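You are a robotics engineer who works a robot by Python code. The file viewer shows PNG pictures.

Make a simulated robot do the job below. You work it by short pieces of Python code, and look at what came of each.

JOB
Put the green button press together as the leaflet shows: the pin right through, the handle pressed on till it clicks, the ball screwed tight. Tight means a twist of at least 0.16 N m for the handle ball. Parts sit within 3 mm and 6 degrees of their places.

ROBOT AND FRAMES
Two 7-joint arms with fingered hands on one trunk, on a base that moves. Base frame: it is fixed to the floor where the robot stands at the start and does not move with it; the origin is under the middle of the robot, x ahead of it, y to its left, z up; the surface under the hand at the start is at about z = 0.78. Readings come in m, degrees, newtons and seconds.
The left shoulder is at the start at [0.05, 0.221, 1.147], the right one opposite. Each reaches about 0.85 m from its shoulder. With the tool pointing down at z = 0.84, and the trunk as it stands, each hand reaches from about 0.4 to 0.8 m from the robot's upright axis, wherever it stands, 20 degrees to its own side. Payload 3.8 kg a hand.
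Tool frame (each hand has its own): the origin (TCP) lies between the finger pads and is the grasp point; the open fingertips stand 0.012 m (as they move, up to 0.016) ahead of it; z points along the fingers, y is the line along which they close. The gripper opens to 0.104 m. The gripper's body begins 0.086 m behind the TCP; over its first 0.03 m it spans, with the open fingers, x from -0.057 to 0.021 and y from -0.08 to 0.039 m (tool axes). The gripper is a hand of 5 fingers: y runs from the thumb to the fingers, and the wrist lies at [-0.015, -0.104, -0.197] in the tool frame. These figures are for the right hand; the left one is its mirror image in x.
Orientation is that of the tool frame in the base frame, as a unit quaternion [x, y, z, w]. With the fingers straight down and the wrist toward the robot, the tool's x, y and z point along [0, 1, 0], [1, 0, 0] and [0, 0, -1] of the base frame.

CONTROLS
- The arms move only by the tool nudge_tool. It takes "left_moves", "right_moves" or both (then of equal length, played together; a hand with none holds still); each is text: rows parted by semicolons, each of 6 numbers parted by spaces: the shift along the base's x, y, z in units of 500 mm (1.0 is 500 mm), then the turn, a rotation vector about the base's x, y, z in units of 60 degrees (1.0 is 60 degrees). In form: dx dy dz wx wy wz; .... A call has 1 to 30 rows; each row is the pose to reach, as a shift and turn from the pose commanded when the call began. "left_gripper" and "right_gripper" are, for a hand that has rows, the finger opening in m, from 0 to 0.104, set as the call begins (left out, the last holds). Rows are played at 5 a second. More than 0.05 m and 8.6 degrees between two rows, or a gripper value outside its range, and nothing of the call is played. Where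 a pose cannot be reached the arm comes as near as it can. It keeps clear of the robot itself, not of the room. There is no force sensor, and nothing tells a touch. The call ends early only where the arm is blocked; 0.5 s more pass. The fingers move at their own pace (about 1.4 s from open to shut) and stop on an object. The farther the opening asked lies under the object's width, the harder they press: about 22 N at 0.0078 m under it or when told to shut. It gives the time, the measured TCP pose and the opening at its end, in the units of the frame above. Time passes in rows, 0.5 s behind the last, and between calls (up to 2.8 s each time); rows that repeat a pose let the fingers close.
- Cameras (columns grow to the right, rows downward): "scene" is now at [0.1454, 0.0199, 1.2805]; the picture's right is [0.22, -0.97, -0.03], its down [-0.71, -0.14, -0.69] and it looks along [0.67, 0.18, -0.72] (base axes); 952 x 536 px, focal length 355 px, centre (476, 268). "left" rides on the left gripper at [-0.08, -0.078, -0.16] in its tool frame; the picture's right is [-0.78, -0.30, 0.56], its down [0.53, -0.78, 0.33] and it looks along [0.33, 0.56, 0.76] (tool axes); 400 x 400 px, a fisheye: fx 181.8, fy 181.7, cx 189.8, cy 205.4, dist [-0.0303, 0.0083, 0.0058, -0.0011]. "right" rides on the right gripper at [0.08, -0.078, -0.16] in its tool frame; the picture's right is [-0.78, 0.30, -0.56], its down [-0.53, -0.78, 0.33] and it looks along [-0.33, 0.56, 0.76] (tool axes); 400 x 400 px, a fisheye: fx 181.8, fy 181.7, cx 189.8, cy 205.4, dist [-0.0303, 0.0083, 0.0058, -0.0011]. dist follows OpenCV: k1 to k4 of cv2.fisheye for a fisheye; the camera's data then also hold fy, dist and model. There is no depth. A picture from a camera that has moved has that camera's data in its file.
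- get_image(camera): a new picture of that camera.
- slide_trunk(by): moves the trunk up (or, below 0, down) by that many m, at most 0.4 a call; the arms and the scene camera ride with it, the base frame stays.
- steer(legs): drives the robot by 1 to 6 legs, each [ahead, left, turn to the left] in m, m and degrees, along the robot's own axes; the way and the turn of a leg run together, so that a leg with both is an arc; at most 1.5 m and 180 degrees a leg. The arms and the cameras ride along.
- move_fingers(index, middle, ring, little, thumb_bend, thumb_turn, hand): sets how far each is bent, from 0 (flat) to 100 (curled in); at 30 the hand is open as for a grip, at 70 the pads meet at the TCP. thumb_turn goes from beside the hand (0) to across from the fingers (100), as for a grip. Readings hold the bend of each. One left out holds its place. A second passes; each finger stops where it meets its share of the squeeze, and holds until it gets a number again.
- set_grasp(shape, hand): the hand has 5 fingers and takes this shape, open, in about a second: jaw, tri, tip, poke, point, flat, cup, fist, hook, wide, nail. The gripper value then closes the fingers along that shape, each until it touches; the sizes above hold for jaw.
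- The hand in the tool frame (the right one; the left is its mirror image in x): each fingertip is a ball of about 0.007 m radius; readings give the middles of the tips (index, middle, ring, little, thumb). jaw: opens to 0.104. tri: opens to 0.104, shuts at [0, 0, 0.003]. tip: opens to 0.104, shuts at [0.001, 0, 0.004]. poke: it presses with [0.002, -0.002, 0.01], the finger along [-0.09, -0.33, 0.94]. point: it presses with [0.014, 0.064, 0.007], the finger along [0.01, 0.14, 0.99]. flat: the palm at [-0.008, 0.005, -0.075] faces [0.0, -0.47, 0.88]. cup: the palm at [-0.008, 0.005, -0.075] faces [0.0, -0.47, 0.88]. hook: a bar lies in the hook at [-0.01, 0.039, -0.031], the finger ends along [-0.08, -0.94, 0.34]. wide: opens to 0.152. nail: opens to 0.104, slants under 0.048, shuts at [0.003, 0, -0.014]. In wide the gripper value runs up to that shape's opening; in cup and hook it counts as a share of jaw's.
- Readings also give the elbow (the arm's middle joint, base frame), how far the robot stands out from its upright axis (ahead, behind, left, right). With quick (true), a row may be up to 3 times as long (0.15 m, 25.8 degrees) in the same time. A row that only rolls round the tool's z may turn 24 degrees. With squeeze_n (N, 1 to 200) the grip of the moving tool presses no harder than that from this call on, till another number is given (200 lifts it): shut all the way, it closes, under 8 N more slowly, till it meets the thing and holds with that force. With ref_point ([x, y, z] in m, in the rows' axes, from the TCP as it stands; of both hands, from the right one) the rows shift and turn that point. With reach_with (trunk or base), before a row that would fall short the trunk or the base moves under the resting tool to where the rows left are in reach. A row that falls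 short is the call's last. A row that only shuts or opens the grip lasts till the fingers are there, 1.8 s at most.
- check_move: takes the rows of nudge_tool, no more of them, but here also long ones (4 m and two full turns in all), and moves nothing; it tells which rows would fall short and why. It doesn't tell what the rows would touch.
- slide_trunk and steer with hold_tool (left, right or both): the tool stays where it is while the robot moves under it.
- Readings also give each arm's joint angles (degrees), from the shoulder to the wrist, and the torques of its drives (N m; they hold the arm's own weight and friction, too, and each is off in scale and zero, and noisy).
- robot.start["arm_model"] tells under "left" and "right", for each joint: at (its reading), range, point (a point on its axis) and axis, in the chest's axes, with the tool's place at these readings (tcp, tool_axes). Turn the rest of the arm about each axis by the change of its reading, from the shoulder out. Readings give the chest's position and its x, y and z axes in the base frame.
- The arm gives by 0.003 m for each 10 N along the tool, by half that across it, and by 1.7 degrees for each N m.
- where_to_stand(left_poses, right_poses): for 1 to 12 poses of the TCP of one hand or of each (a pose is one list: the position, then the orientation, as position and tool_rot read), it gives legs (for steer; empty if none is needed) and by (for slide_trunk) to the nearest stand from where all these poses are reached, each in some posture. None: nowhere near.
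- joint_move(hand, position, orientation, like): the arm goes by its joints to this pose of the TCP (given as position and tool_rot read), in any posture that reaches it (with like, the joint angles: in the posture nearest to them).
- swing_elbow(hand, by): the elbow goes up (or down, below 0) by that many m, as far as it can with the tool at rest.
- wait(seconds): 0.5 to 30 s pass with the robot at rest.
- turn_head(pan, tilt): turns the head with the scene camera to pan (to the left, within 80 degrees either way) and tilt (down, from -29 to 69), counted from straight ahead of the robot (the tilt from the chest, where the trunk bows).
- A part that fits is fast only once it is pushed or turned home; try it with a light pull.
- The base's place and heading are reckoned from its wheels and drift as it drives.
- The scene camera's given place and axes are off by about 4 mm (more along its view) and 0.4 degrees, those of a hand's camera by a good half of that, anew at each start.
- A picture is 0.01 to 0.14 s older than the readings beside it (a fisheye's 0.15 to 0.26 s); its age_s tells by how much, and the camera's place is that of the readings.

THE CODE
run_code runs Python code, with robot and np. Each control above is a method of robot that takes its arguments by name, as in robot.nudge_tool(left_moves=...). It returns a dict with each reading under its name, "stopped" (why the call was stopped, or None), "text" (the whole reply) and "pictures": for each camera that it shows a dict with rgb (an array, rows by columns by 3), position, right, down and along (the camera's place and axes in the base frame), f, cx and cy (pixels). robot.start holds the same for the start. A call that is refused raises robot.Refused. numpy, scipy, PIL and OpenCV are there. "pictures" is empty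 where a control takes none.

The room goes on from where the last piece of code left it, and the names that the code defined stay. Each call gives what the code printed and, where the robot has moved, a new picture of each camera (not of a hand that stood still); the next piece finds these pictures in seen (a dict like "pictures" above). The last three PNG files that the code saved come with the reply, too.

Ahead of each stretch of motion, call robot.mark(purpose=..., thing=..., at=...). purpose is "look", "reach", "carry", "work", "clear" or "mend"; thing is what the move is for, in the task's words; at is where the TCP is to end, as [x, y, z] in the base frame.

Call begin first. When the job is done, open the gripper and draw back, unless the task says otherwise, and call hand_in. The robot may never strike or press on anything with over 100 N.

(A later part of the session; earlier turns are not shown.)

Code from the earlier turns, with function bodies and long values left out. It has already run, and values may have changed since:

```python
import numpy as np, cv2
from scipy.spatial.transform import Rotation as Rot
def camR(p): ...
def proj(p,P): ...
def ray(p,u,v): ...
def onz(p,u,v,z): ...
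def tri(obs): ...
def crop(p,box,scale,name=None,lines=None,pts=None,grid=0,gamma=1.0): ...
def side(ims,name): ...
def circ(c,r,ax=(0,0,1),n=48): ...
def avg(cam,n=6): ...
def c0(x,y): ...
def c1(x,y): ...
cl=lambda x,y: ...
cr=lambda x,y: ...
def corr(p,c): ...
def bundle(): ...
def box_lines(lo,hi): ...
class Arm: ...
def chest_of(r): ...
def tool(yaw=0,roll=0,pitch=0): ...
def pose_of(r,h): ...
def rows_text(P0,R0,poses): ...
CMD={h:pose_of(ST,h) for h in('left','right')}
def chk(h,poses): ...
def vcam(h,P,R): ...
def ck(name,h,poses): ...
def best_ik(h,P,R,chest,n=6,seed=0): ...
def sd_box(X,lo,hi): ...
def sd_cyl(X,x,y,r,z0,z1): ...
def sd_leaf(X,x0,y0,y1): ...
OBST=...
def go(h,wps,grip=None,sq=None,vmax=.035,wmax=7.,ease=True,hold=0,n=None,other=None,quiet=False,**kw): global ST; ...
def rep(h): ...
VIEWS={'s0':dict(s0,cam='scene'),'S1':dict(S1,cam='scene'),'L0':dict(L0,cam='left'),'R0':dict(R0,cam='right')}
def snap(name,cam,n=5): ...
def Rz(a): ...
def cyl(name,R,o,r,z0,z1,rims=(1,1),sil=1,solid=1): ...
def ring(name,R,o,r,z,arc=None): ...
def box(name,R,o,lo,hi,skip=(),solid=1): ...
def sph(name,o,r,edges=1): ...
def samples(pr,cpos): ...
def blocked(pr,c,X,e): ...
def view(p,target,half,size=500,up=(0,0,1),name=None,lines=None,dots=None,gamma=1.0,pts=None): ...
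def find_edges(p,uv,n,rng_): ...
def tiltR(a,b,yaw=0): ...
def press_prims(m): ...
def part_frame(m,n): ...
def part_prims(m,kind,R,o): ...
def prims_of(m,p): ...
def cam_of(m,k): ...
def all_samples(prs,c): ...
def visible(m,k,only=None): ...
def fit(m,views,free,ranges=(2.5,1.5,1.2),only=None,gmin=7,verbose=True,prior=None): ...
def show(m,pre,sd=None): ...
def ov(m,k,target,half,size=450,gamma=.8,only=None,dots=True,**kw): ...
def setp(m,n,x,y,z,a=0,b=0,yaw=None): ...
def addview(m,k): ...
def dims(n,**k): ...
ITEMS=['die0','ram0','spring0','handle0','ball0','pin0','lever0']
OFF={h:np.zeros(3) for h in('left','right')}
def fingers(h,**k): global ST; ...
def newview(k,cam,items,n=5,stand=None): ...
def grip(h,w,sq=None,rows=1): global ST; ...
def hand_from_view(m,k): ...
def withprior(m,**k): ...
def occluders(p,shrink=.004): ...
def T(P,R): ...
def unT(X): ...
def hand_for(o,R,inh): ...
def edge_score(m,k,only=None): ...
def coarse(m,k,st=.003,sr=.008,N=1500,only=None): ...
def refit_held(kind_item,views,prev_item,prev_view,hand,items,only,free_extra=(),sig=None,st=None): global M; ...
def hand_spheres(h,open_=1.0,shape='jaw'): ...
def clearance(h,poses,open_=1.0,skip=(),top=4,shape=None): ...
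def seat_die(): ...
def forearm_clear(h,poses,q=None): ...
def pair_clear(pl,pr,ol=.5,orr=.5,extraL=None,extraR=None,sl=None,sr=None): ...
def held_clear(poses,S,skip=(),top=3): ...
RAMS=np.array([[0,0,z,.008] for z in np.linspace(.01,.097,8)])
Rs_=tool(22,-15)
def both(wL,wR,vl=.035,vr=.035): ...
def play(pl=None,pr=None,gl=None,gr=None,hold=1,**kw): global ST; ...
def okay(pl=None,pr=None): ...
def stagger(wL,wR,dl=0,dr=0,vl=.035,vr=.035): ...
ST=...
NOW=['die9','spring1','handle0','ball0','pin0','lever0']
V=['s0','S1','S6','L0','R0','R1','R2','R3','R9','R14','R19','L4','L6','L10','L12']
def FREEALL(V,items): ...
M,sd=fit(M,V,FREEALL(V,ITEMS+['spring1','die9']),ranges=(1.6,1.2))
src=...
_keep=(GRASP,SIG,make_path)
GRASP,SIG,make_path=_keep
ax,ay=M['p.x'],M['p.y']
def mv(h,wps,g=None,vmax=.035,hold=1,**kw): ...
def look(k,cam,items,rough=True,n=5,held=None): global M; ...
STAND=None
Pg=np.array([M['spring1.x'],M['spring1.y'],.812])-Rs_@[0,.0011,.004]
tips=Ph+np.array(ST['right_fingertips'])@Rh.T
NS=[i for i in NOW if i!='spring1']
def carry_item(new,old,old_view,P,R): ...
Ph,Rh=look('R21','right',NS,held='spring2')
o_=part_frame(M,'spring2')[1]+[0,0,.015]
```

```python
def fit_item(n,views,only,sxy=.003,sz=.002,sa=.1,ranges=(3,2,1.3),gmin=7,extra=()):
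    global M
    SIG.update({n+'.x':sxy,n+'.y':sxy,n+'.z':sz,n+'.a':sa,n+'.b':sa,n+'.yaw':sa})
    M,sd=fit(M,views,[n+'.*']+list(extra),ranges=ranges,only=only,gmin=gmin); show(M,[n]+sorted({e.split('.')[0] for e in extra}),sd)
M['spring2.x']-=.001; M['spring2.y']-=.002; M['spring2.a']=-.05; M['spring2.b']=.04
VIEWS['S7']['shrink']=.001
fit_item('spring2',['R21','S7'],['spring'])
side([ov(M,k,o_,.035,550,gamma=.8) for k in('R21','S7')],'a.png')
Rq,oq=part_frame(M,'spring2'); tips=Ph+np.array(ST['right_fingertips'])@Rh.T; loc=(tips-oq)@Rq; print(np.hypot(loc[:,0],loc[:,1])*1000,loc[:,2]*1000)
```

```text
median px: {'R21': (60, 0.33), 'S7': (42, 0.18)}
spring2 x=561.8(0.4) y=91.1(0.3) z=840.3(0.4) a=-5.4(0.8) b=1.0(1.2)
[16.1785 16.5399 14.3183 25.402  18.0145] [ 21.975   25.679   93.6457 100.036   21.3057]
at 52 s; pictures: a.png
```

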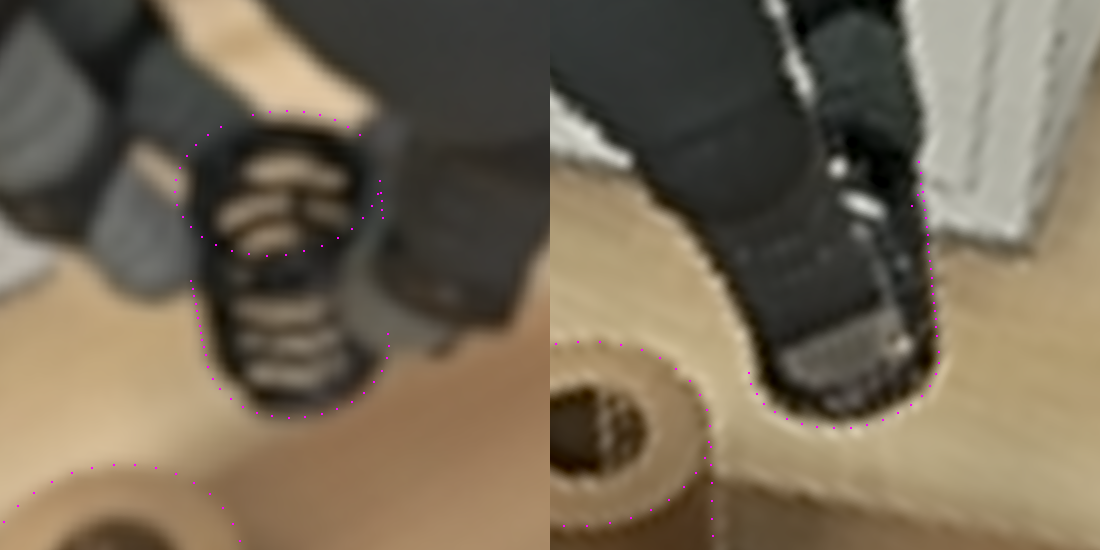

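```python
OBST.pop('spring'); OBST['guide']=lambda X:sd_cyl(X,ax,ay,.020,.879,.924); OBST['column']=lambda X:sd_box(X,(.513,ay-.019,.78),(.559,ay+.0195,.992))
def inhand(n,k): Rq,oq=part_frame(M,n); return np.linalg.inv(T(*hand_from_view(M,k)))@T(oq,Rq)
def cmd_for(h,k,o,R,inh,off=None):
    """commanded pose that puts the held part at o,R, using the hand's offset seen in view k"""
    Pv,Rv=hand_from_view(M,k); P,Rh_=hand_for(np.asarray(o,float),R,inh)
    return P+(CMD[h][0]-Pv if off is None else off),Rh_@Rv.T@CMD[h][1]
INH=inhand('spring2','R21'); zg=M['p.z']+M['pd.g1']
Pt,Rt=cmd_for('right','R21',(ax,ay,zg+.006),Rz(np.radians(68)),INH,off=np.array([0,.0005,0]))
w=[((.53,.11,.95),tool(45,-14)),((.465,.20,.975),tool(80,-11)),(Pt+[0,0,.012],Rt,.02),(Pt,Rt,.01)]
pr=make_path(*CMD['right'],w); SP=np.array([[0,0,z,.0125] for z in(0,.015)])
pl=[CMD['left']]*len(pr)
print(Pt,len(pr),clearance('right',pr,.2),held_clear(pr,SP),pair_clear(pl,pr,.2,.2,RAMS),forearm_clear('right',pr[::3]))
if okay(pr=pr) and clearance('right',pr,.2)[0][1]>7:
    play(pr=pr); print(ST['right_fingertips'])
    Ph,Rh=look('R22','right',NS,held='spring3'); look('S8','scene',NS,rough=False,held='spring3'); look('L13','left',NS,held='spring3')
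    carry_item('spring3','spring2','R21',Ph,Rh)
    for k in('R22','S8','L13'): VIEWS[k]['items'].append('spring3')
    show(M,['spring3','p']); side([ov(M,k,(ax,ay,zg+.012),.04,520,gamma=.7) for k in('R22','S8','L13')],'a.png')
```

```text
[0.453  0.234  0.9551] 14 [('column', 11, 7), ('guide', 19, 13), ('arm', 24, 13), ('ram', 46, 0)] [('guide', 4, 13), ('arm', 8, 13), ('column', 35, 8)] (105, 11) (np.float64(0.089), 'column', 0, array([ 81.,   6., -82.,  83.,  36., -79.,  46.]))
every row is in reach
right t 55.1 pos [0.4525 0.234  0.9553] err mm [-0.5 -0.   0.2] rot err [0.16 0.04 0.06] w 0.0165 q [82.7, -0.9, -73.0, 81.0, 71.6, -62.6, -15.9] chest z 1.1529
[[0.0088, 0.0134, 0.0026], [-0.0091, 0.016, 0.0041], [-0.025, -0.0048, -0.0665], [-0.0378, -0.0061, -0.0694], [0.0007, -0.0171, 0.0023]]
coarse R22 3.861 -> 3.958 [ 2.6 -1.9 -2.5 -1.4  0.7  1.8]
median px: {'R22': (466, 0.25)}
R22 hand [0.4533 0.2343 0.9555] minus cmd [0.2 0.2 0.4] [ 0.13  0.09 -0.16]
median px: {'S8': (779, 0.2)}
coarse L13 3.465 -> 3.567 [ 5.6 -3.4  3.6 -0.7  0.9 -0. ]
median px: {'L13': (118, 0.29)}
L13 hand [0.449  0.3981 1.0589] minus cmd [-1.  -1.9 -1.1] [-0.18 -0.01  0.06]
spring3 x=455.0 y=235.1 z=930.1 a=0.0 b=0.1
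p x=454.8 y=234.4 z=815.7 yaw=0.3
at 55 s; pictures: scene, right, a.png
```

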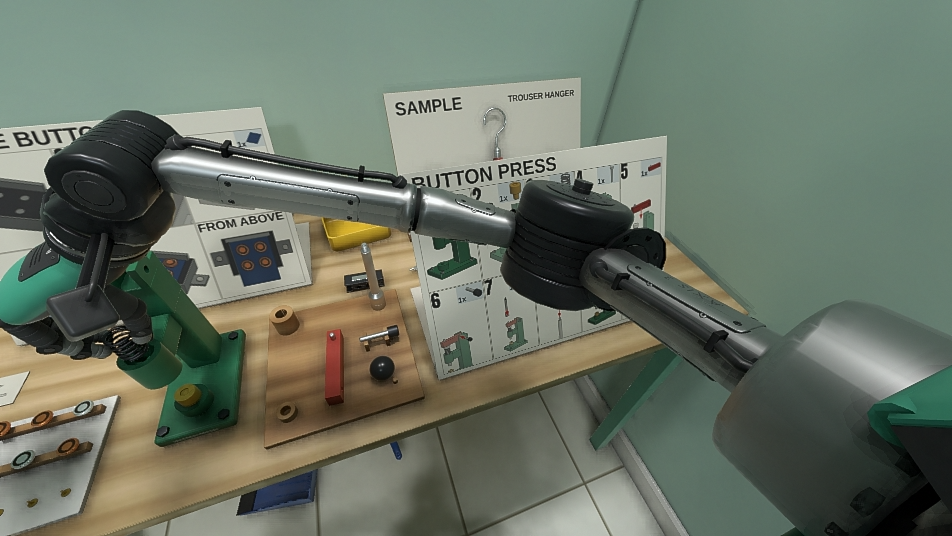

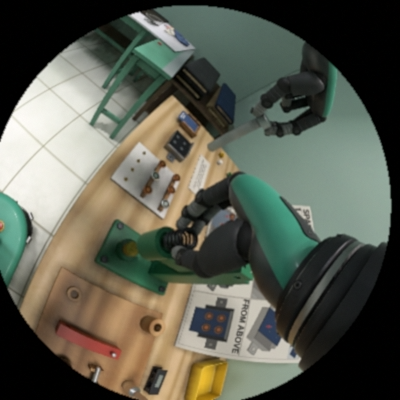

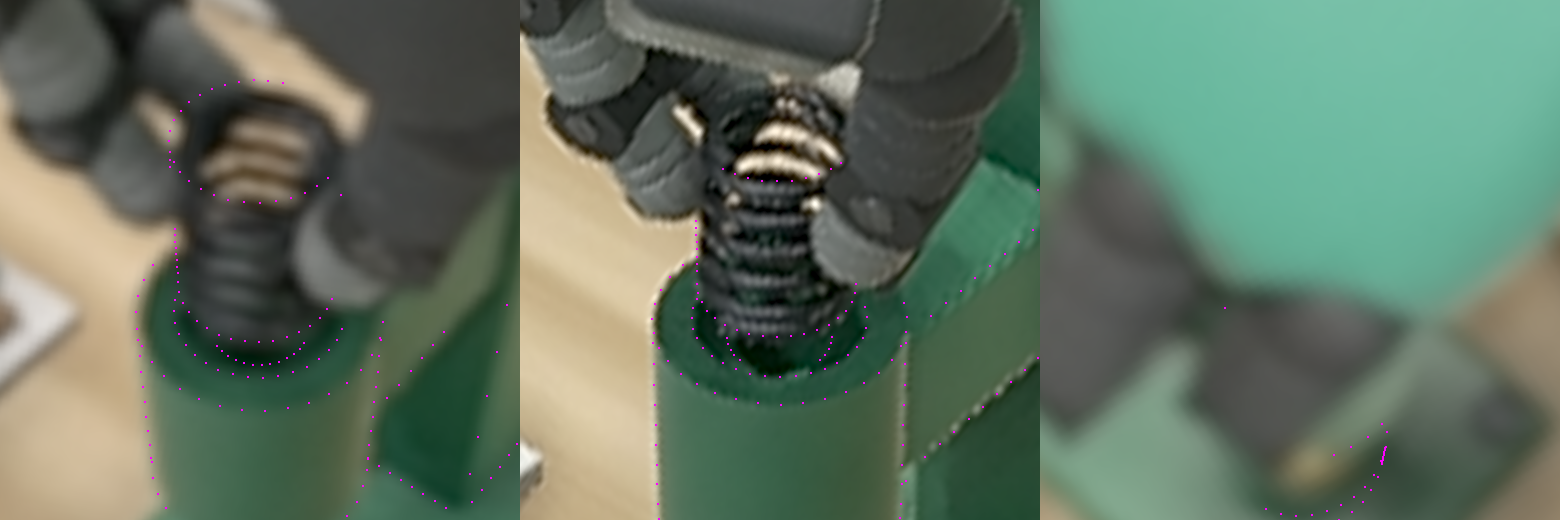

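```python
mv('right',[(CMD['right'][0]+[-.0002,-.0002,-.0105],CMD['right'][1])],vmax=.004); print(ST['right_fingertips'])
Ph,Rh=look('R23','right',NS,held='spring4'); look('S9','scene',NS,rough=False,held='spring4')
carry_item('spring4','spring2','R21',Ph,Rh)
for k in('R23','S9'): VIEWS[k]['items'].append('spring4')
show(M,['spring4']); side([ov(M,k,(ax,ay,zg+.008),.032,560,gamma=.7) for k in('R23','S9')],'a.png')
```

```text
right t 56.8 pos [0.4525 0.2328 0.9466] err mm [-0.3 -1.   2. ] rot err [0.16 0.04 0.06] w 0.0176 q [81.7, -0.7, -73.6, 81.0, 70.8, -61.9, -16.0] chest z 1.1529
[[0.0088, 0.0134, 0.0026], [-0.0105, 0.0165, 0.0031], [-0.025, -0.0048, -0.0665], [-0.0378, -0.0061, -0.0694], [0.0002, -0.0169, 0.0032]]
coarse R23 3.979 -> 4.125 [ 2.6 -3.1 -3.9  0.1 -0.1  1.6]
median px: {'R23': (434, 0.25)}
R23 hand [0.4526 0.234  0.9446] minus cmd [-0.2  0.2 -0.1] [ 0.17  0.03 -0.11]
median px: {'S9': (729, 0.21)}
spring4 x=454.4 y=234.9 z=919.2 a=0.1 b=0.0
at 57 s; pictures: scene, right, a.png
```

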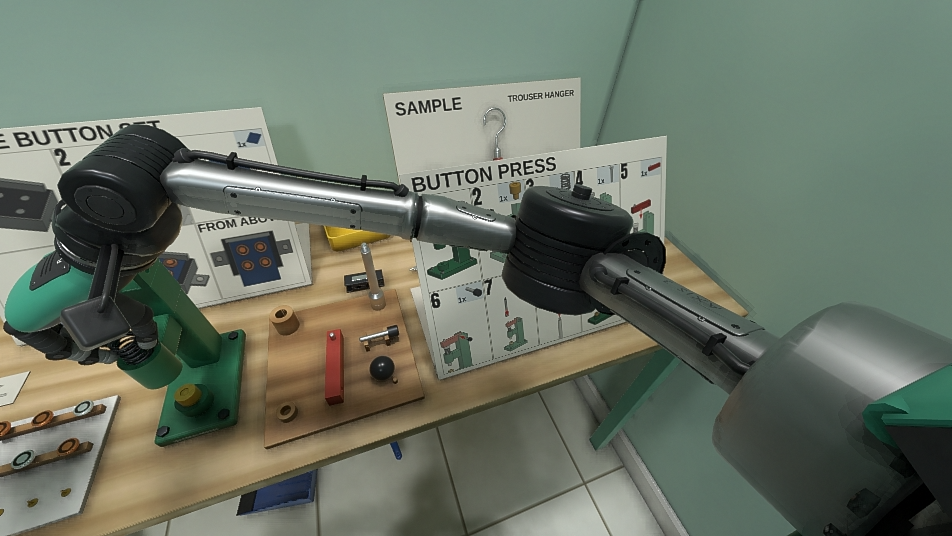

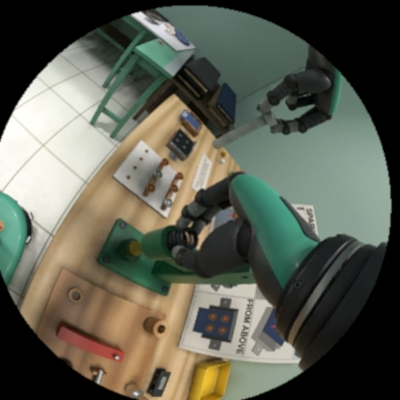

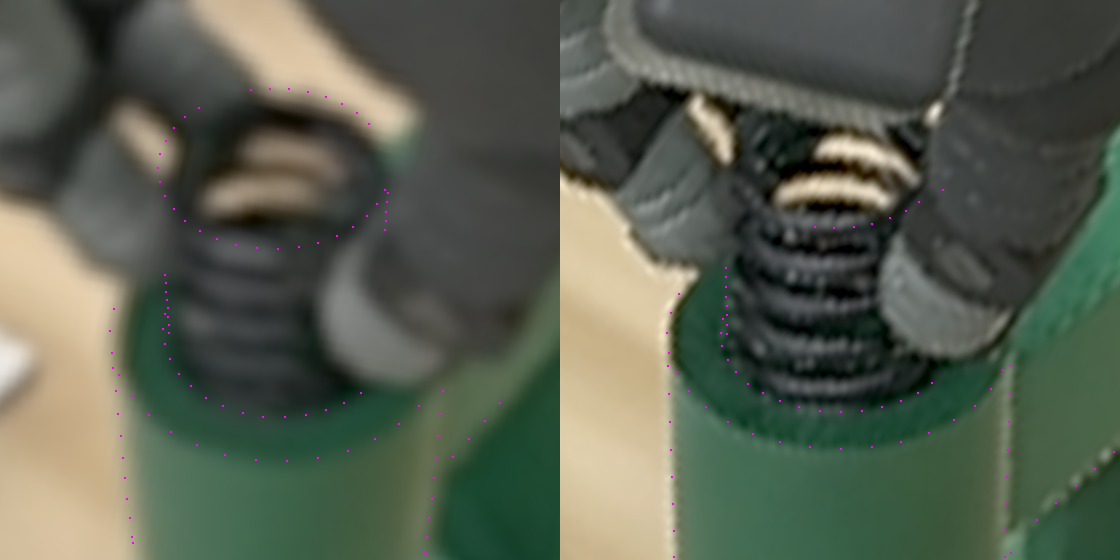

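```python
robot.mark(purpose="clear", thing="spring", at=[0.45,-0.17,1.10])
grip('right',0.046,sq=200)
Ph,Rh=look('R24','right',NS,held='spring5'); look('S10','scene',NS,rough=False,held='spring5')
setp(M,'spring5',ax,ay,M['p.z']+M['pd.g2'])
for k in('R24','S10'): VIEWS[k]['items'].append('spring5')
fit_item('spring5',['R24','S10'],['spring'],sxy=.001,sz=.001,sa=.03,ranges=(2,1.3))
Pl,Rl=hand_from_view(M,'L12'); setp(M,'ram1',Pl[0],Pl[1],Pl[2]+.002)
VIEWS['R24']['items'].append('ram1'); VIEWS['L12']['items'].append('ram1'); VIEWS['L12']['held']='ram1'
side([ov(M,'S10',(ax,ay,zg+.008),.032,500,gamma=.7)]+[ov(M,k,Pl-[0,0,.05],.075,550,gamma=.8) for k in('R24','L12')],'a.png')
```

```text
right t 58.5 pos [0.4535 0.2335 0.9458] err mm [ 0.7 -0.3  1.2] rot err [0.16 0.04 0.06] w 0.0459 q [81.6, -0.7, -73.7, 81.0, 70.8, -61.8, -16.0] chest z 1.1529
  bend [53.0, 53.0, 96.0, 97.0, 53.0, 100.0] tips [[0.0095, 0.0298, 0.0045], [-0.009, 0.0305, 0.0042], [-0.0249, -0.0079, -0.0565], [-0.037, -0.0084, -0.0632], [0.0001, -0.0311, 0.003]] tq [15.54, -3.4, 9.45, 3.43, -0.05, 0.87, 0.02] None
coarse R24 3.391 -> 3.864 [ 2.3 -4.5 -4.  -0.4 -1.1  2.3]
median px: {'R24': (426, 0.27)}
R24 hand [0.4529 0.2337 0.9438] minus cmd [ 0.  -0.2 -0.8] [ 0.21  0.09 -0.1 ]
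median px: {'S10': (735, 0.21)}
median px: {'R24': (60, 0.22), 'S10': (35, 0.26)}
spring5 x=454.5(0.6) y=235.0(0.5) z=919.6(0.7) a=1.1(0.8) b=0.2(0.9)
at 58 s; pictures: scene, right, a.png
```

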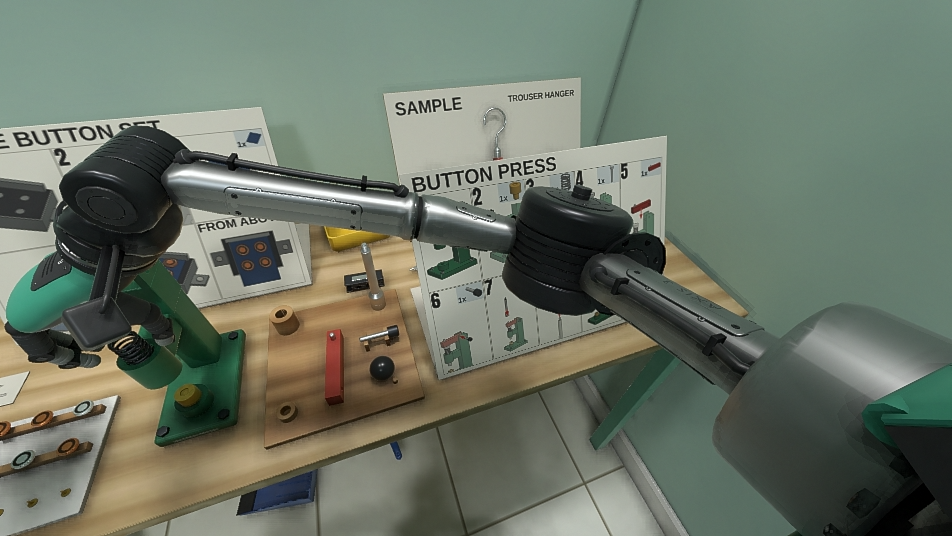

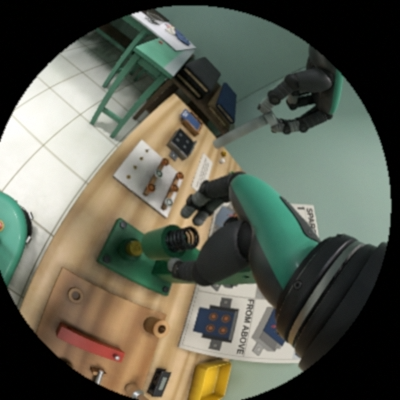

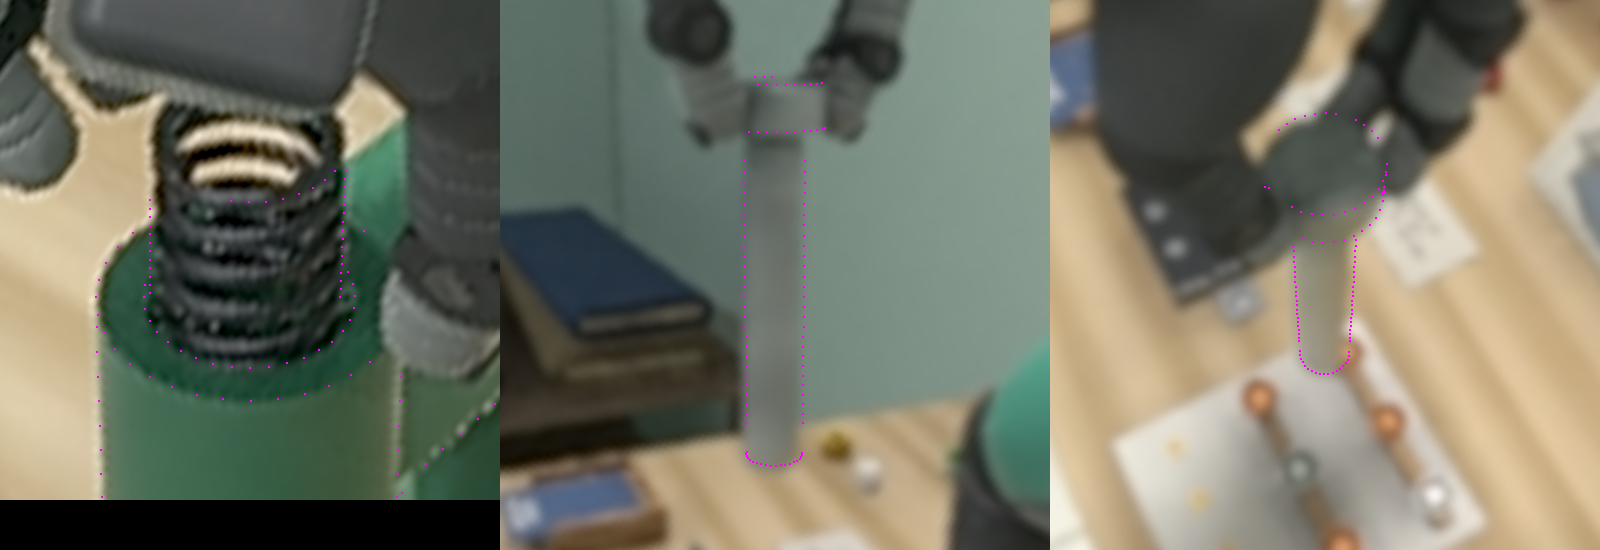

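```python
VIEWS['R24']['held']='ram1'
fit_item('ram1',['R24','L12'],['ram','ramhead'],sa=.05,ranges=(2,1.3),gmin=4,extra=['ramd.L'])
INH=inhand('ram1','L12'); Lr=M['ramd.L']
OBST['spring']=lambda X:sd_cyl(X,ax,ay,.0125,.92,.9515)
Pt,Rt=cmd_for('left','L12',(ax,ay,.9515+.007+Lr),Rz(np.radians(45)),INH); print(Pt,Rt)
P0=CMD['right'][0]; R0_=CMD['right'][1]
wR=[(P0+[-.004,0,.035],R0_,.018),((.45,.09,1.04),tool(55,-8)),((.45,-.17,1.10),tool(10,0))]
wL=[(Pt+[0,.03,.008],tool(52)),(Pt,Rt,.015)]
pl,pr=stagger(wL,wR,dl=7); c1_=clearance('right',pr,.45); c2_=clearance('left',pl,.2); pc=pair_clear(pl,pr,.2,.5,RAMS); print(len(pl),c1_,c2_,held_clear(pl,RAMS),pc)
print(clearance('left',[(Pt-[0,0,z],Rt) for z in(.05,.098)],.45))
if okay(pl,pr) and c1_[0][1]>5 and pc[0]>30:
    robot.mark(purpose="carry", thing="ram", at=[float(v) for v in Pt-[0,0,.1]])
    play(pl,pr); print(ST['left_fingertips'])
    NOW=['die9','spring5','handle0','ball0','pin0','lever0']
    Ph,Rh=look('L14','left',NOW,held='ram2'); look('S11','scene',NOW,rough=False,held='ram2')
    carry_item('ram2','ram1','L12',Ph,Rh)
    for k in('L14','S11'): VIEWS[k]['items'].append('ram2')
    show(M,['ram2','p']); side([ov(M,k,(ax,ay,.985),.075,700,gamma=.8) for k in('L14','S11')],'a.png')
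```

```text
median px: {'R24': (114, 0.21), 'L12': (104, 0.25)}
ram1 x=448.2(0.3) y=398.4(0.4) z=1060.5(0.3) a=0.6(0.4) b=-0.0(0.3)
ramd r=13.6 h=11.6 rs=8.0 L=106.8(0.6)
[0.4564 0.2365 1.0647] [[-0.866   0.5     0.0075]
 [ 0.5     0.866  -0.0082]
 [-0.0106 -0.0033 -0.9999]]
17 [('spring', 10, 0), ('column', 16, 0), ('guide', 20, 0), ('arm', 28, 0)] [('column', 72, 16), ('spring', 102, 16), ('guide', 129, 16), ('arm', 133, 16)] [('spring', 8, 16), ('guide', 36, 16), ('arm', 40, 16)] (99, 2)
[('spring', 12, 1), ('column', 23, 1), ('guide', 33, 1), ('arm', 37, 1)]
every row is in reach
left t 62.7 pos [0.4559 0.2352 1.0632] err mm [-0.5 -1.3 -1.5] rot err [ 0.02  0.07 -0.27] w 0.0157 q [120.3, 54.2, -93.4, 119.8, 75.7, -115.5, 116.8] chest z 1.1495
right t 62.7 pos [ 0.4507 -0.1717  1.1013] err mm [ 0.7 -1.7  1.3] rot err [ 0.1  -0.24 -0.18] w 0.0459 q [87.8, 59.0, -49.2, 126.1, 74.1, -96.4, 49.5] chest z 1.1495
[[-0.0088, 0.0136, 0.0037], [0.0089, 0.0152, 0.0037], [0.0253, -0.0047, -0.0656], [0.0371, -0.0045, -0.0716], [0.0008, -0.02, 0.003]]
coarse L14 3.771 -> 4.154 [-1.6  0.3 -4.5  0.4  1.6  1.2]
median px: {'L14': (724, 0.35)}
L14 hand [0.4551 0.2363 1.0637] minus cmd [-1.2 -0.2 -1. ] [ 0.02  0.15 -0.41]
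median px: {'S11': (1145, 0.21)}
ram2 x=454.5 y=235.8 z=1065.2 a=0.1 b=0.3
p x=454.8 y=234.4 z=815.7 yaw=0.3
at 63 s; pictures: scene, right, left, a.png
```

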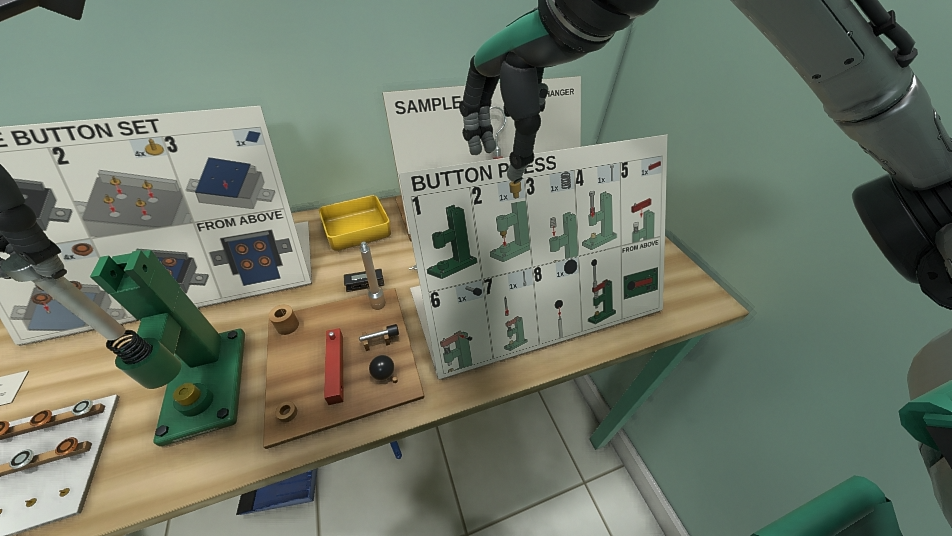

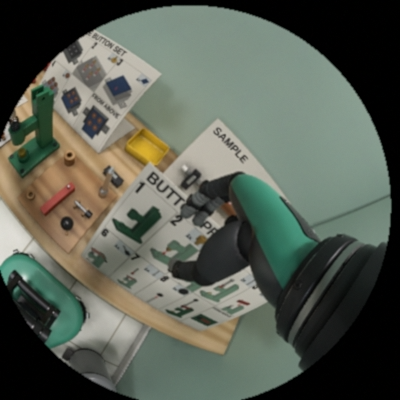

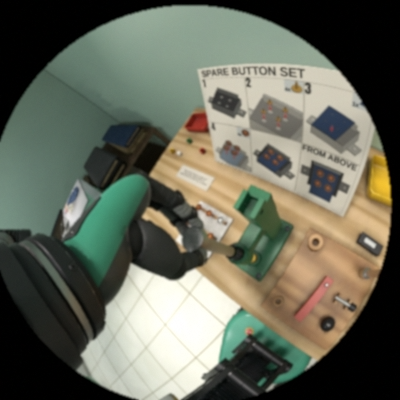

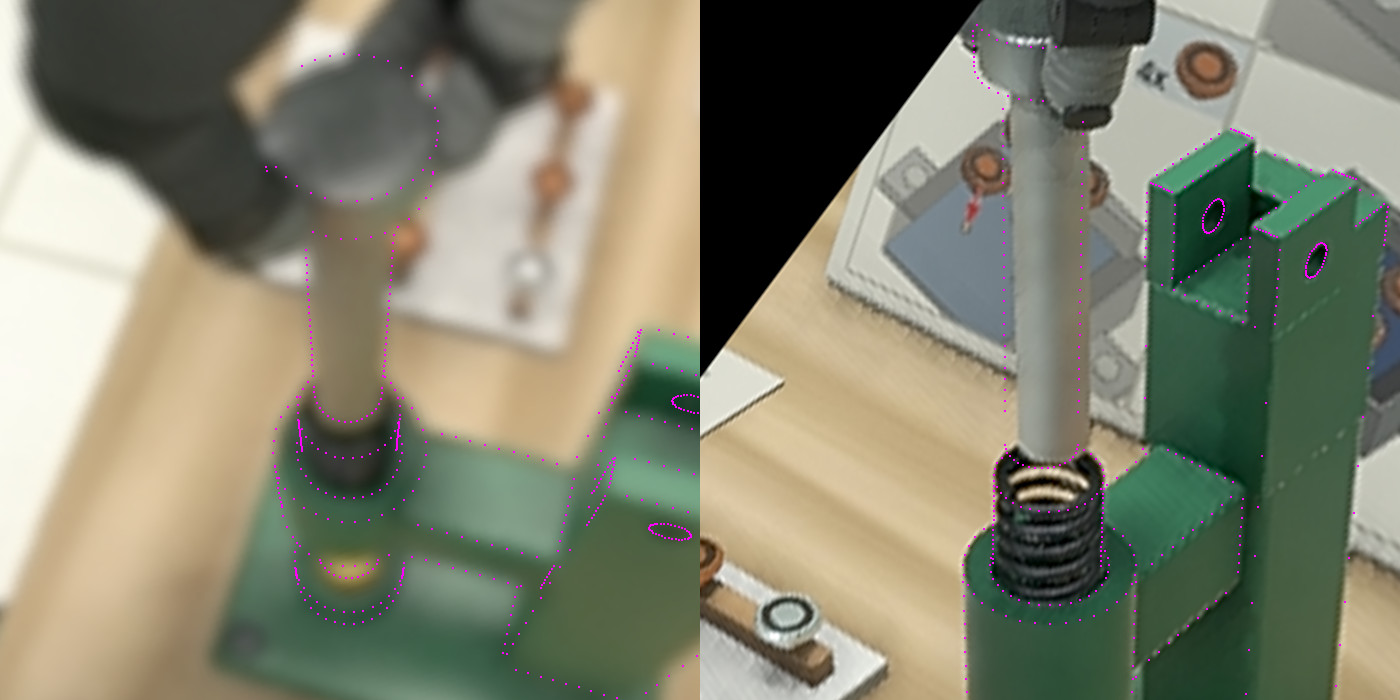

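```python
look('R25','right',NOW,held='ram2'); VIEWS['R25']['items'].append('ram2')
M['ram2.y']-=.0015; M['ram2.x']+=.0007
fit_item('ram2',['L14','S11','R25'],['ram','ramhead'],sa=.05,ranges=(2.5,1.5,1.2),gmin=4,extra=['ramd.L','ramd.rs'])
fit_item('spring5',['L14','S11','R24'],['spring'],sxy=.001,sz=.0005,sa=.01,ranges=(1.5,1.2),extra=['springd.h'])
Rq,oq=part_frame(M,'ram2'); print('tip',oq+Rq@[0,0,-M['ramd.L']],ax,ay)
side([ov(M,k,(ax,ay,.965),.045,560,gamma=.8) for k in('L14','S11','R25')],'a.png')
```

```text
coarse R25 4.433 -> 4.473 [ 0.2  0.8 -1.5  0.5  0.1 -0.8]
median px: {'R25': (911, 0.22)}
R25 hand [ 0.4492 -0.1707  1.1019] minus cmd [-0.8 -0.7  1.9] [ 0.24 -0.16 -0.23]
median px: {'L14': (102, 0.27), 'S11': (99, 0.19)}
ram2 x=455.0(0.2) y=235.2(0.3) z=1066.3(0.3) a=-1.2(0.2) b=0.3(0.2)
ramd r=13.6 h=11.6 rs=7.9(0.1) L=105.3(0.5)
median px: {'L14': (41, 0.45), 'S11': (62, 0.23), 'R24': (49, 0.24)}
spring5 x=455.0(0.3) y=235.5(0.3) z=919.6(0.5) a=1.1(0.5) b=0.3(0.5)
springd r=12.3 h=30.2(0.6)
tip [0.4545 0.2329 0.961 ] 0.4548033176821427 0.23438530971529217
at 63 s; pictures: a.png
```

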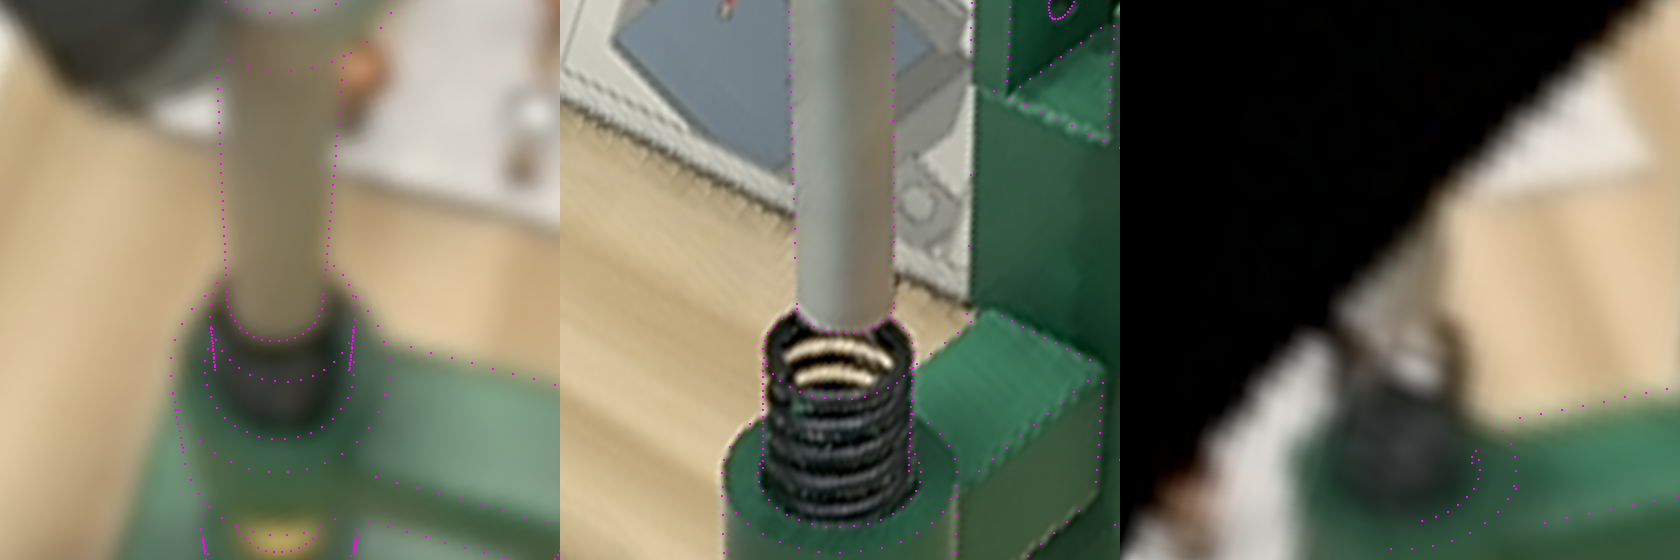

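```python
INH=inhand('ram2','L14'); Lr=M['ramd.L']
P1,R1=cmd_for('left','L14',(ax,ay+.0002,.9565+Lr),np.eye(3),INH)
mv('left',[(P1,R1,.003),(P1-[0,0,.028],R1,.007)]); print(ST['left_fingertips'])
Ph,Rh=look('L15','left',NOW,held='ram3'); look('S12','scene',NOW,rough=False,held='ram3')
carry_item('ram3','ram2','L14',Ph,Rh); show(M,['ram3'])
for k in('L15','S12'): VIEWS[k]['items'].append('ram3')
fit_item('ram3',['L15','S12'],['ram','ramhead'],sa=.01,sxy=.001,ranges=(2,1.2),gmin=4)
Rq,oq=part_frame(M,'ram3'); print('tip',oq+Rq@[0,0,-M['ramd.L']],ax,ay)
side([ov(M,k,(ax,ay,.97),.06,600,gamma=.8) for k in('L15','S12')],'a.png')
```

```text
left t 65.1 pos [0.4561 0.2351 1.032 ] err mm [-0.1 -0.9 -0.2] rot err [-0.02 -0.11 -0.12] w 0.0149 q [130.1, 52.4, -110.4, 122.0, 77.3, -106.3, 121.9] chest z 1.1544
[[-0.008, 0.0134, 0.0047], [0.0088, 0.0138, 0.0033], [0.0253, -0.0047, -0.0656], [0.0371, -0.0045, -0.0716], [0.0008, -0.02, 0.003]]
coarse L15 3.909 -> 4.109 [-2.4  2.5 -2.2  1.2  1.2  2. ]
median px: {'L15': (704, 0.31)}
L15 hand [0.4555 0.2349 1.0317] minus cmd [-0.7 -1.1 -0.6] [ 0.05 -0.14 -0.47]
median px: {'S12': (1130, 0.21)}
ram3 x=455.3 y=233.7 z=1034.3 a=0.0 b=-0.3
median px: {'L15': (79, 0.4), 'S12': (81, 0.2)}
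ram3 x=455.3(0.2) y=234.2(0.2) z=1034.0(0.3) a=-0.1(0.3) b=-0.1(0.2)
tip [0.4556 0.234  0.9287] 0.4548033176821427 0.23438530971529217
at 65 s; pictures: scene, left, a.png
```

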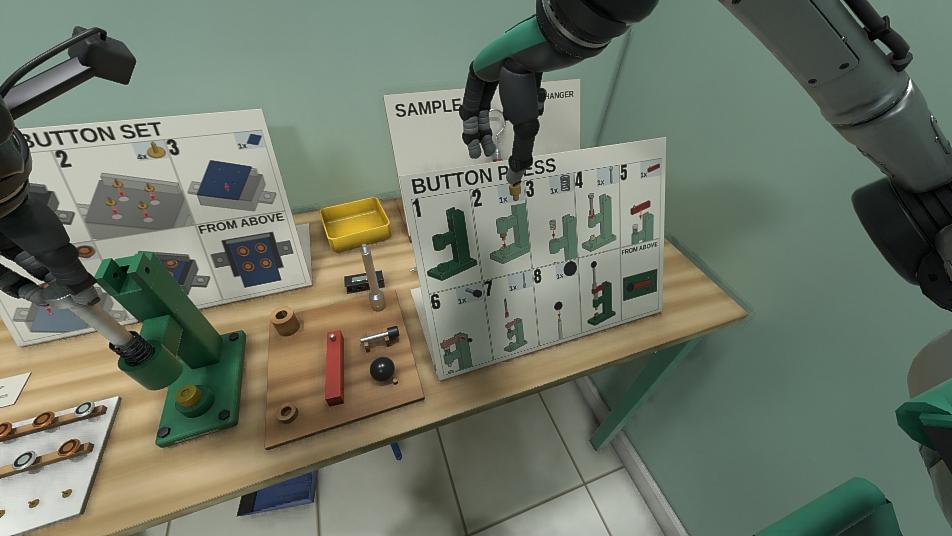

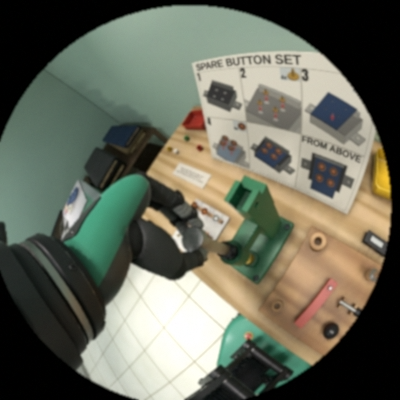

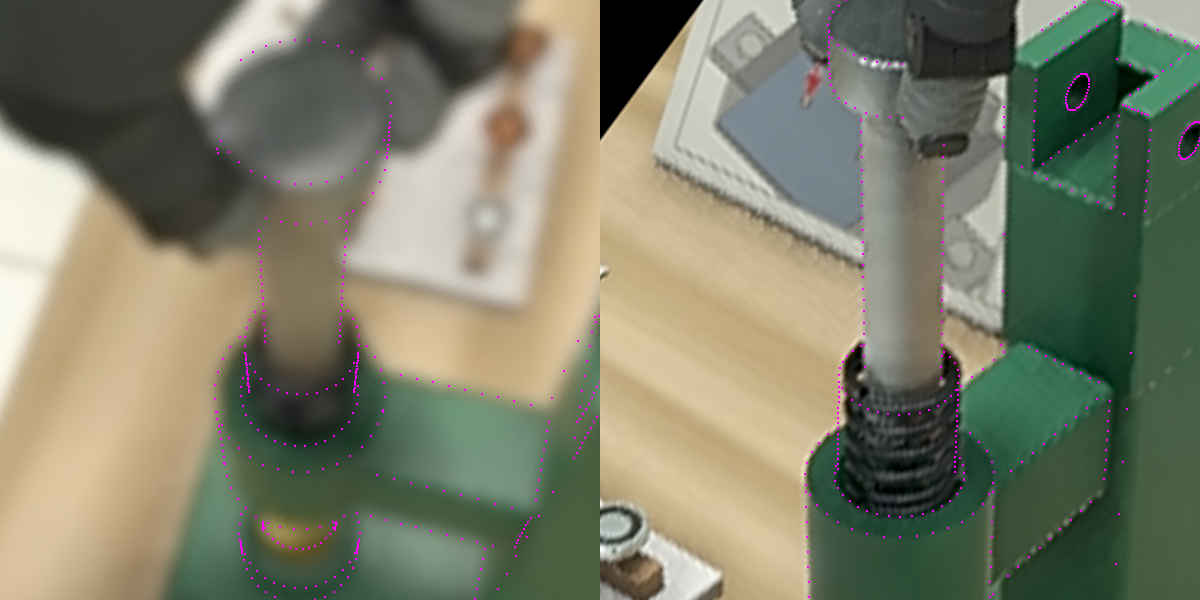

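```python
P0,R0_=CMD['left']; tq0=ST['left_joint torques']
mv('left',[(P0+[-.0007,.0004,-.003],R0_,.003),(P0+[-.0007,.0004,-.017],R0_,.004)]); print(ST['left_fingertips'],tq0,ST['left_joint torques'])
Ph,Rh=look('L16','left',NOW,held='ram4'); look('S13','scene',NOW,rough=False,held='ram4')
carry_item('ram4','ram3','L15',Ph,Rh); show(M,['ram4'])
for k in('L16','S13'): VIEWS[k]['items'].append('ram4')
fit_item('ram4',['L16','S13'],['ram','ramhead'],sa=.01,sxy=.001,ranges=(2.5,1.2),gmin=4)
side([ov(M,k,(ax,ay,.97),.06,500,gamma=.8) for k in('S13',)],'a.png')
```

```text
left t 66.9 pos [0.4555 0.2343 1.0146] err mm [-0.  -2.1 -0.6] rot err [-0.02 -0.11 -0.12] w 0.0148 q [129.7, 52.3, -112.6, 122.9, 76.2, -104.6, 123.5] chest z 1.1524
[[-0.008, 0.0134, 0.0047], [0.0088, 0.0138, 0.0033], [0.0253, -0.0047, -0.0656], [0.0371, -0.0045, -0.0716], [0.0008, -0.02, 0.003]] [15.6, -3.58, 7.13, -2.55, -0.78, -0.47, -0.01] [14.96, -4.43, 6.87, -2.54, -0.87, -0.4, -0.07]
coarse L16 3.473 -> 4.098 [-2.2  2.8 -4.9 -0.1  1.9  1.5]
median px: {'L16': (695, 0.3)}
L16 hand [0.4547 0.2345 1.0148] minus cmd [-0.8 -1.9 -0.4] [ 0.1  -0.01 -0.36]
median px: {'S13': (1105, 0.21)}
ram4 x=454.5 y=233.8 z=1017.1 a=-0.1 b=0.0
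median px: {'L16': (60, 0.39), 'S13': (67, 0.21)}
ram4 x=454.6(0.2) y=233.7(0.2) z=1016.8(0.3) a=0.0(0.3) b=0.1(0.3)
at 67 s; pictures: scene, left, a.png
```

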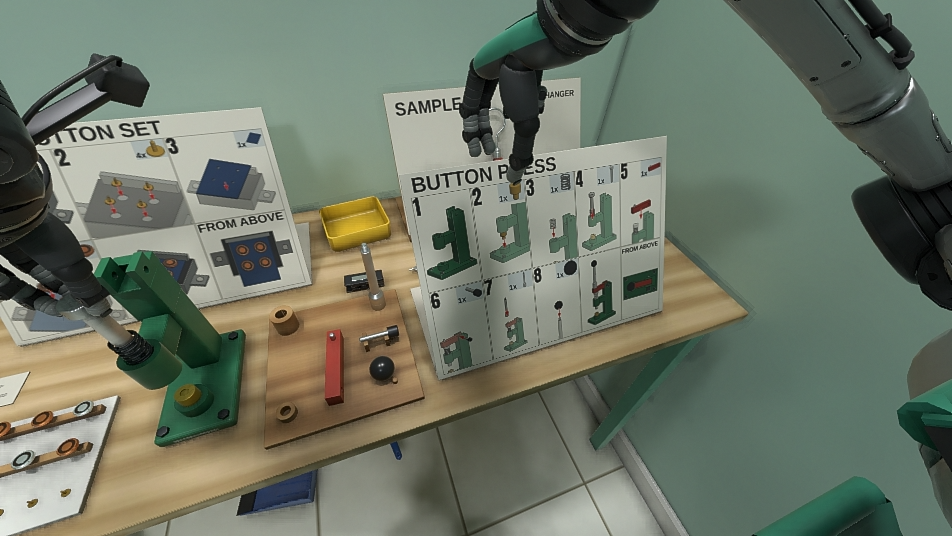

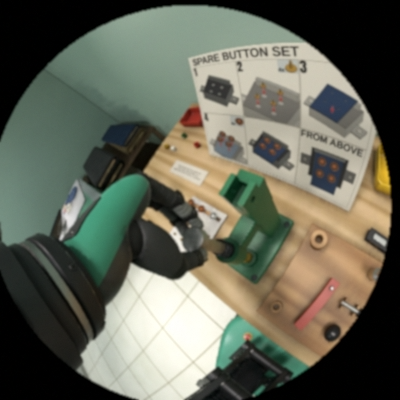

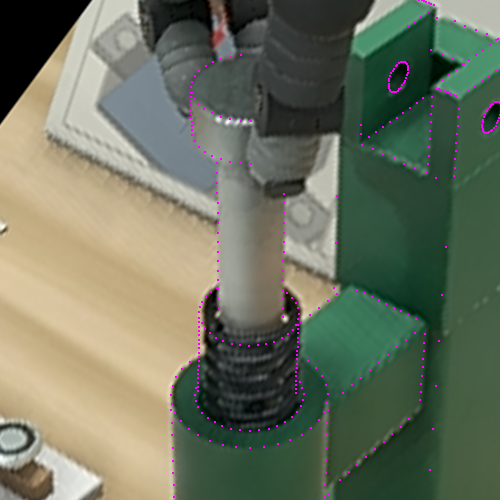

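```python
P0,R0_=CMD['left']
mv('left',[(P0+[.0001,.0005,-.0525],R0_,.009)]); print(ST['left_fingertips'],ST['left_joint torques'])
Ph,Rh=look('L17','left',NOW,held='ram5'); look('S14','scene',NOW,rough=False,held='ram5')
carry_item('ram5','ram4','L16',Ph,Rh); show(M,['ram5'])
for k in('L17','S14'): VIEWS[k]['items'].append('ram5')
fit_item('ram5',['L17','S14'],['ram','ramhead'],sa=.01,sxy=.001,ranges=(2.5,1.2),gmin=4)
side([ov(M,k,(ax,ay,.93),.07,600,gamma=.8) for k in('S14','L17')],'a.png')
```

```text
left t 68.8 pos [0.4546 0.2351 0.963 ] err mm [-1.  -1.8  0.3] rot err [-0.02 -0.11 -0.26] w 0.0148 q [125.8, 51.8, -117.1, 124.2, 71.1, -100.3, 127.8] chest z 1.1511
[[-0.008, 0.0134, 0.0047], [0.0088, 0.0138, 0.0033], [0.0253, -0.0047, -0.0656], [0.0371, -0.0045, -0.0716], [0.0008, -0.02, 0.003]] [15.21, -4.18, 6.98, -2.01, -0.75, -0.5, -0.01]
coarse L17 4.043 -> 4.165 [-3.8  0.8 -2.4  0.5 -0.4 -0.3]
median px: {'L17': (594, 0.29)}
L17 hand [0.4555 0.2357 0.9637] minus cmd [-0.1 -1.2  1. ] [-0.07 -0.03 -0.45]
median px: {'S14': (876, 0.23)}
ram5 x=455.4 y=234.9 z=965.7 a=-0.2 b=0.1
median px: {'L17': (49, 0.23), 'S14': (50, 0.23)}
ram5 x=455.1(0.2) y=235.2(0.2) z=964.6(0.3) a=-0.1(0.2) b=0.1(0.2)
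at 69 s; pictures: scene, left, a.png
```

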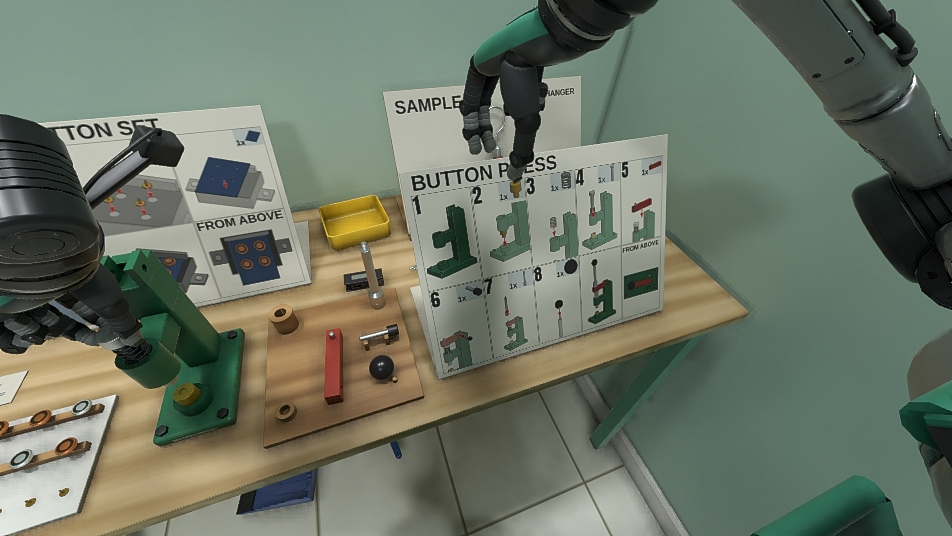

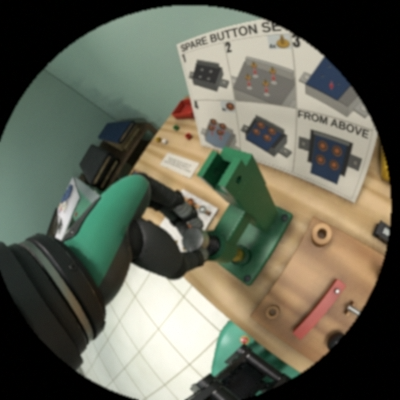

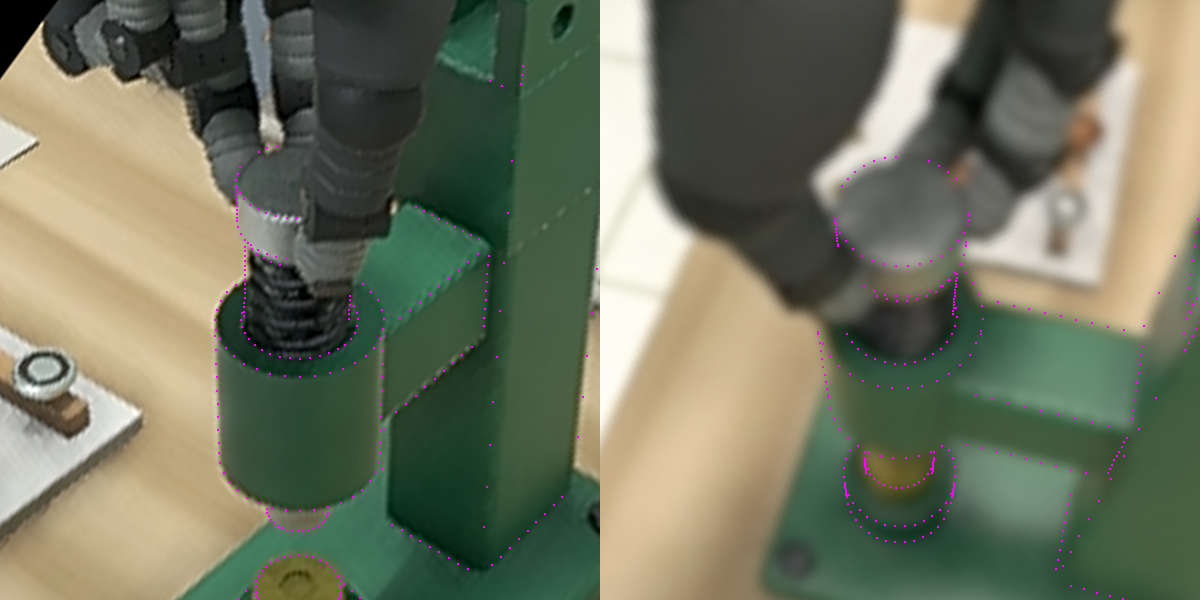

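```python
robot.mark(purpose="clear", thing="ram", at=[0.455,0.235,1.0])
grip('left',0.048,sq=200)
Ph,Rh=look('L18','left',NOW,held='ram6'); look('S15','scene',NOW,rough=False,held='ram6')
setp(M,'ram6',ax,ay,.9635)
for k in('L18','S15'): VIEWS[k]['items'].append('ram6')
fit_item('ram6',['L18','S15'],['ram','ramhead'],sa=.005,sxy=.0007,ranges=(2.5,1.2),gmin=4)
print('fork floor',M['p.z']+M['pd.zf'],'hole',M['p.z']+M['pd.hz'],M['p.x']+M['pd.hx'])
NOW=['die9','spring5','ram6','handle0','ball0','pin0','lever0']
for i in range(6): M['v_L7.c%d'%i]=0
M=coarse(M,'L7',st=.003,sr=.003,N=800); M,sd=fit(M,['L7'],['v_L7.*'],ranges=(1.8,1.2))
Rq,oq=part_frame(M,'lever0'); hp=oq+Rq@[M['leverd.hx'],0,-M['leverd.hz']]
side([ov(M,k,hp,.025,400,gamma=.6) for k in('S1','L7','R20','R21')],'a.png')
```

```text
left t 70.5 pos [0.4547 0.2351 0.9626] err mm [-0.9 -1.8 -0.1] rot err [ 0.09 -0.14 -0.15] w 0.0477 q [125.7, 51.8, -117.1, 124.2, 71.0, -100.2, 127.8] chest z 1.1511
  bend [51.0, 52.0, 96.0, 97.0, 52.0, 100.0] tips [[-0.0089, 0.0302, 0.004], [0.009, 0.0314, 0.0034], [0.0249, -0.0062, -0.0583], [0.037, -0.0074, -0.0627], [0.0001, -0.0318, 0.0034]] tq [14.94, -3.75, 6.46, -1.82, -0.58, -0.42, -0.04] None
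coarse L18 3.965 -> 4.061 [-2.4  0.5 -2.   0.7 -0.3  0.6]
median px: {'L18': (605, 0.29)}
L18 hand [0.4553 0.2357 0.9624] minus cmd [-0.3 -1.2 -0.4] [-0.04 -0.05 -0.42]
median px: {'S15': (861, 0.24)}
median px: {'L18': (64, 0.23), 'S15': (57, 0.14)}
ram6 x=454.7(0.1) y=234.7(0.2) z=964.2(0.2) a=-0.1(0.2) b=-0.0(0.2)
fork floor 0.9648646144533162 hole 0.9776721461779756 0.5288956058484772
coarse L7 3.044 -> 4.507 [ 1.2 -1.2 -3.7 -5.  -1.9 -4.2]
median px: {'L7': (402, 0.32)}
at 71 s; pictures: scene, left, a.png
```

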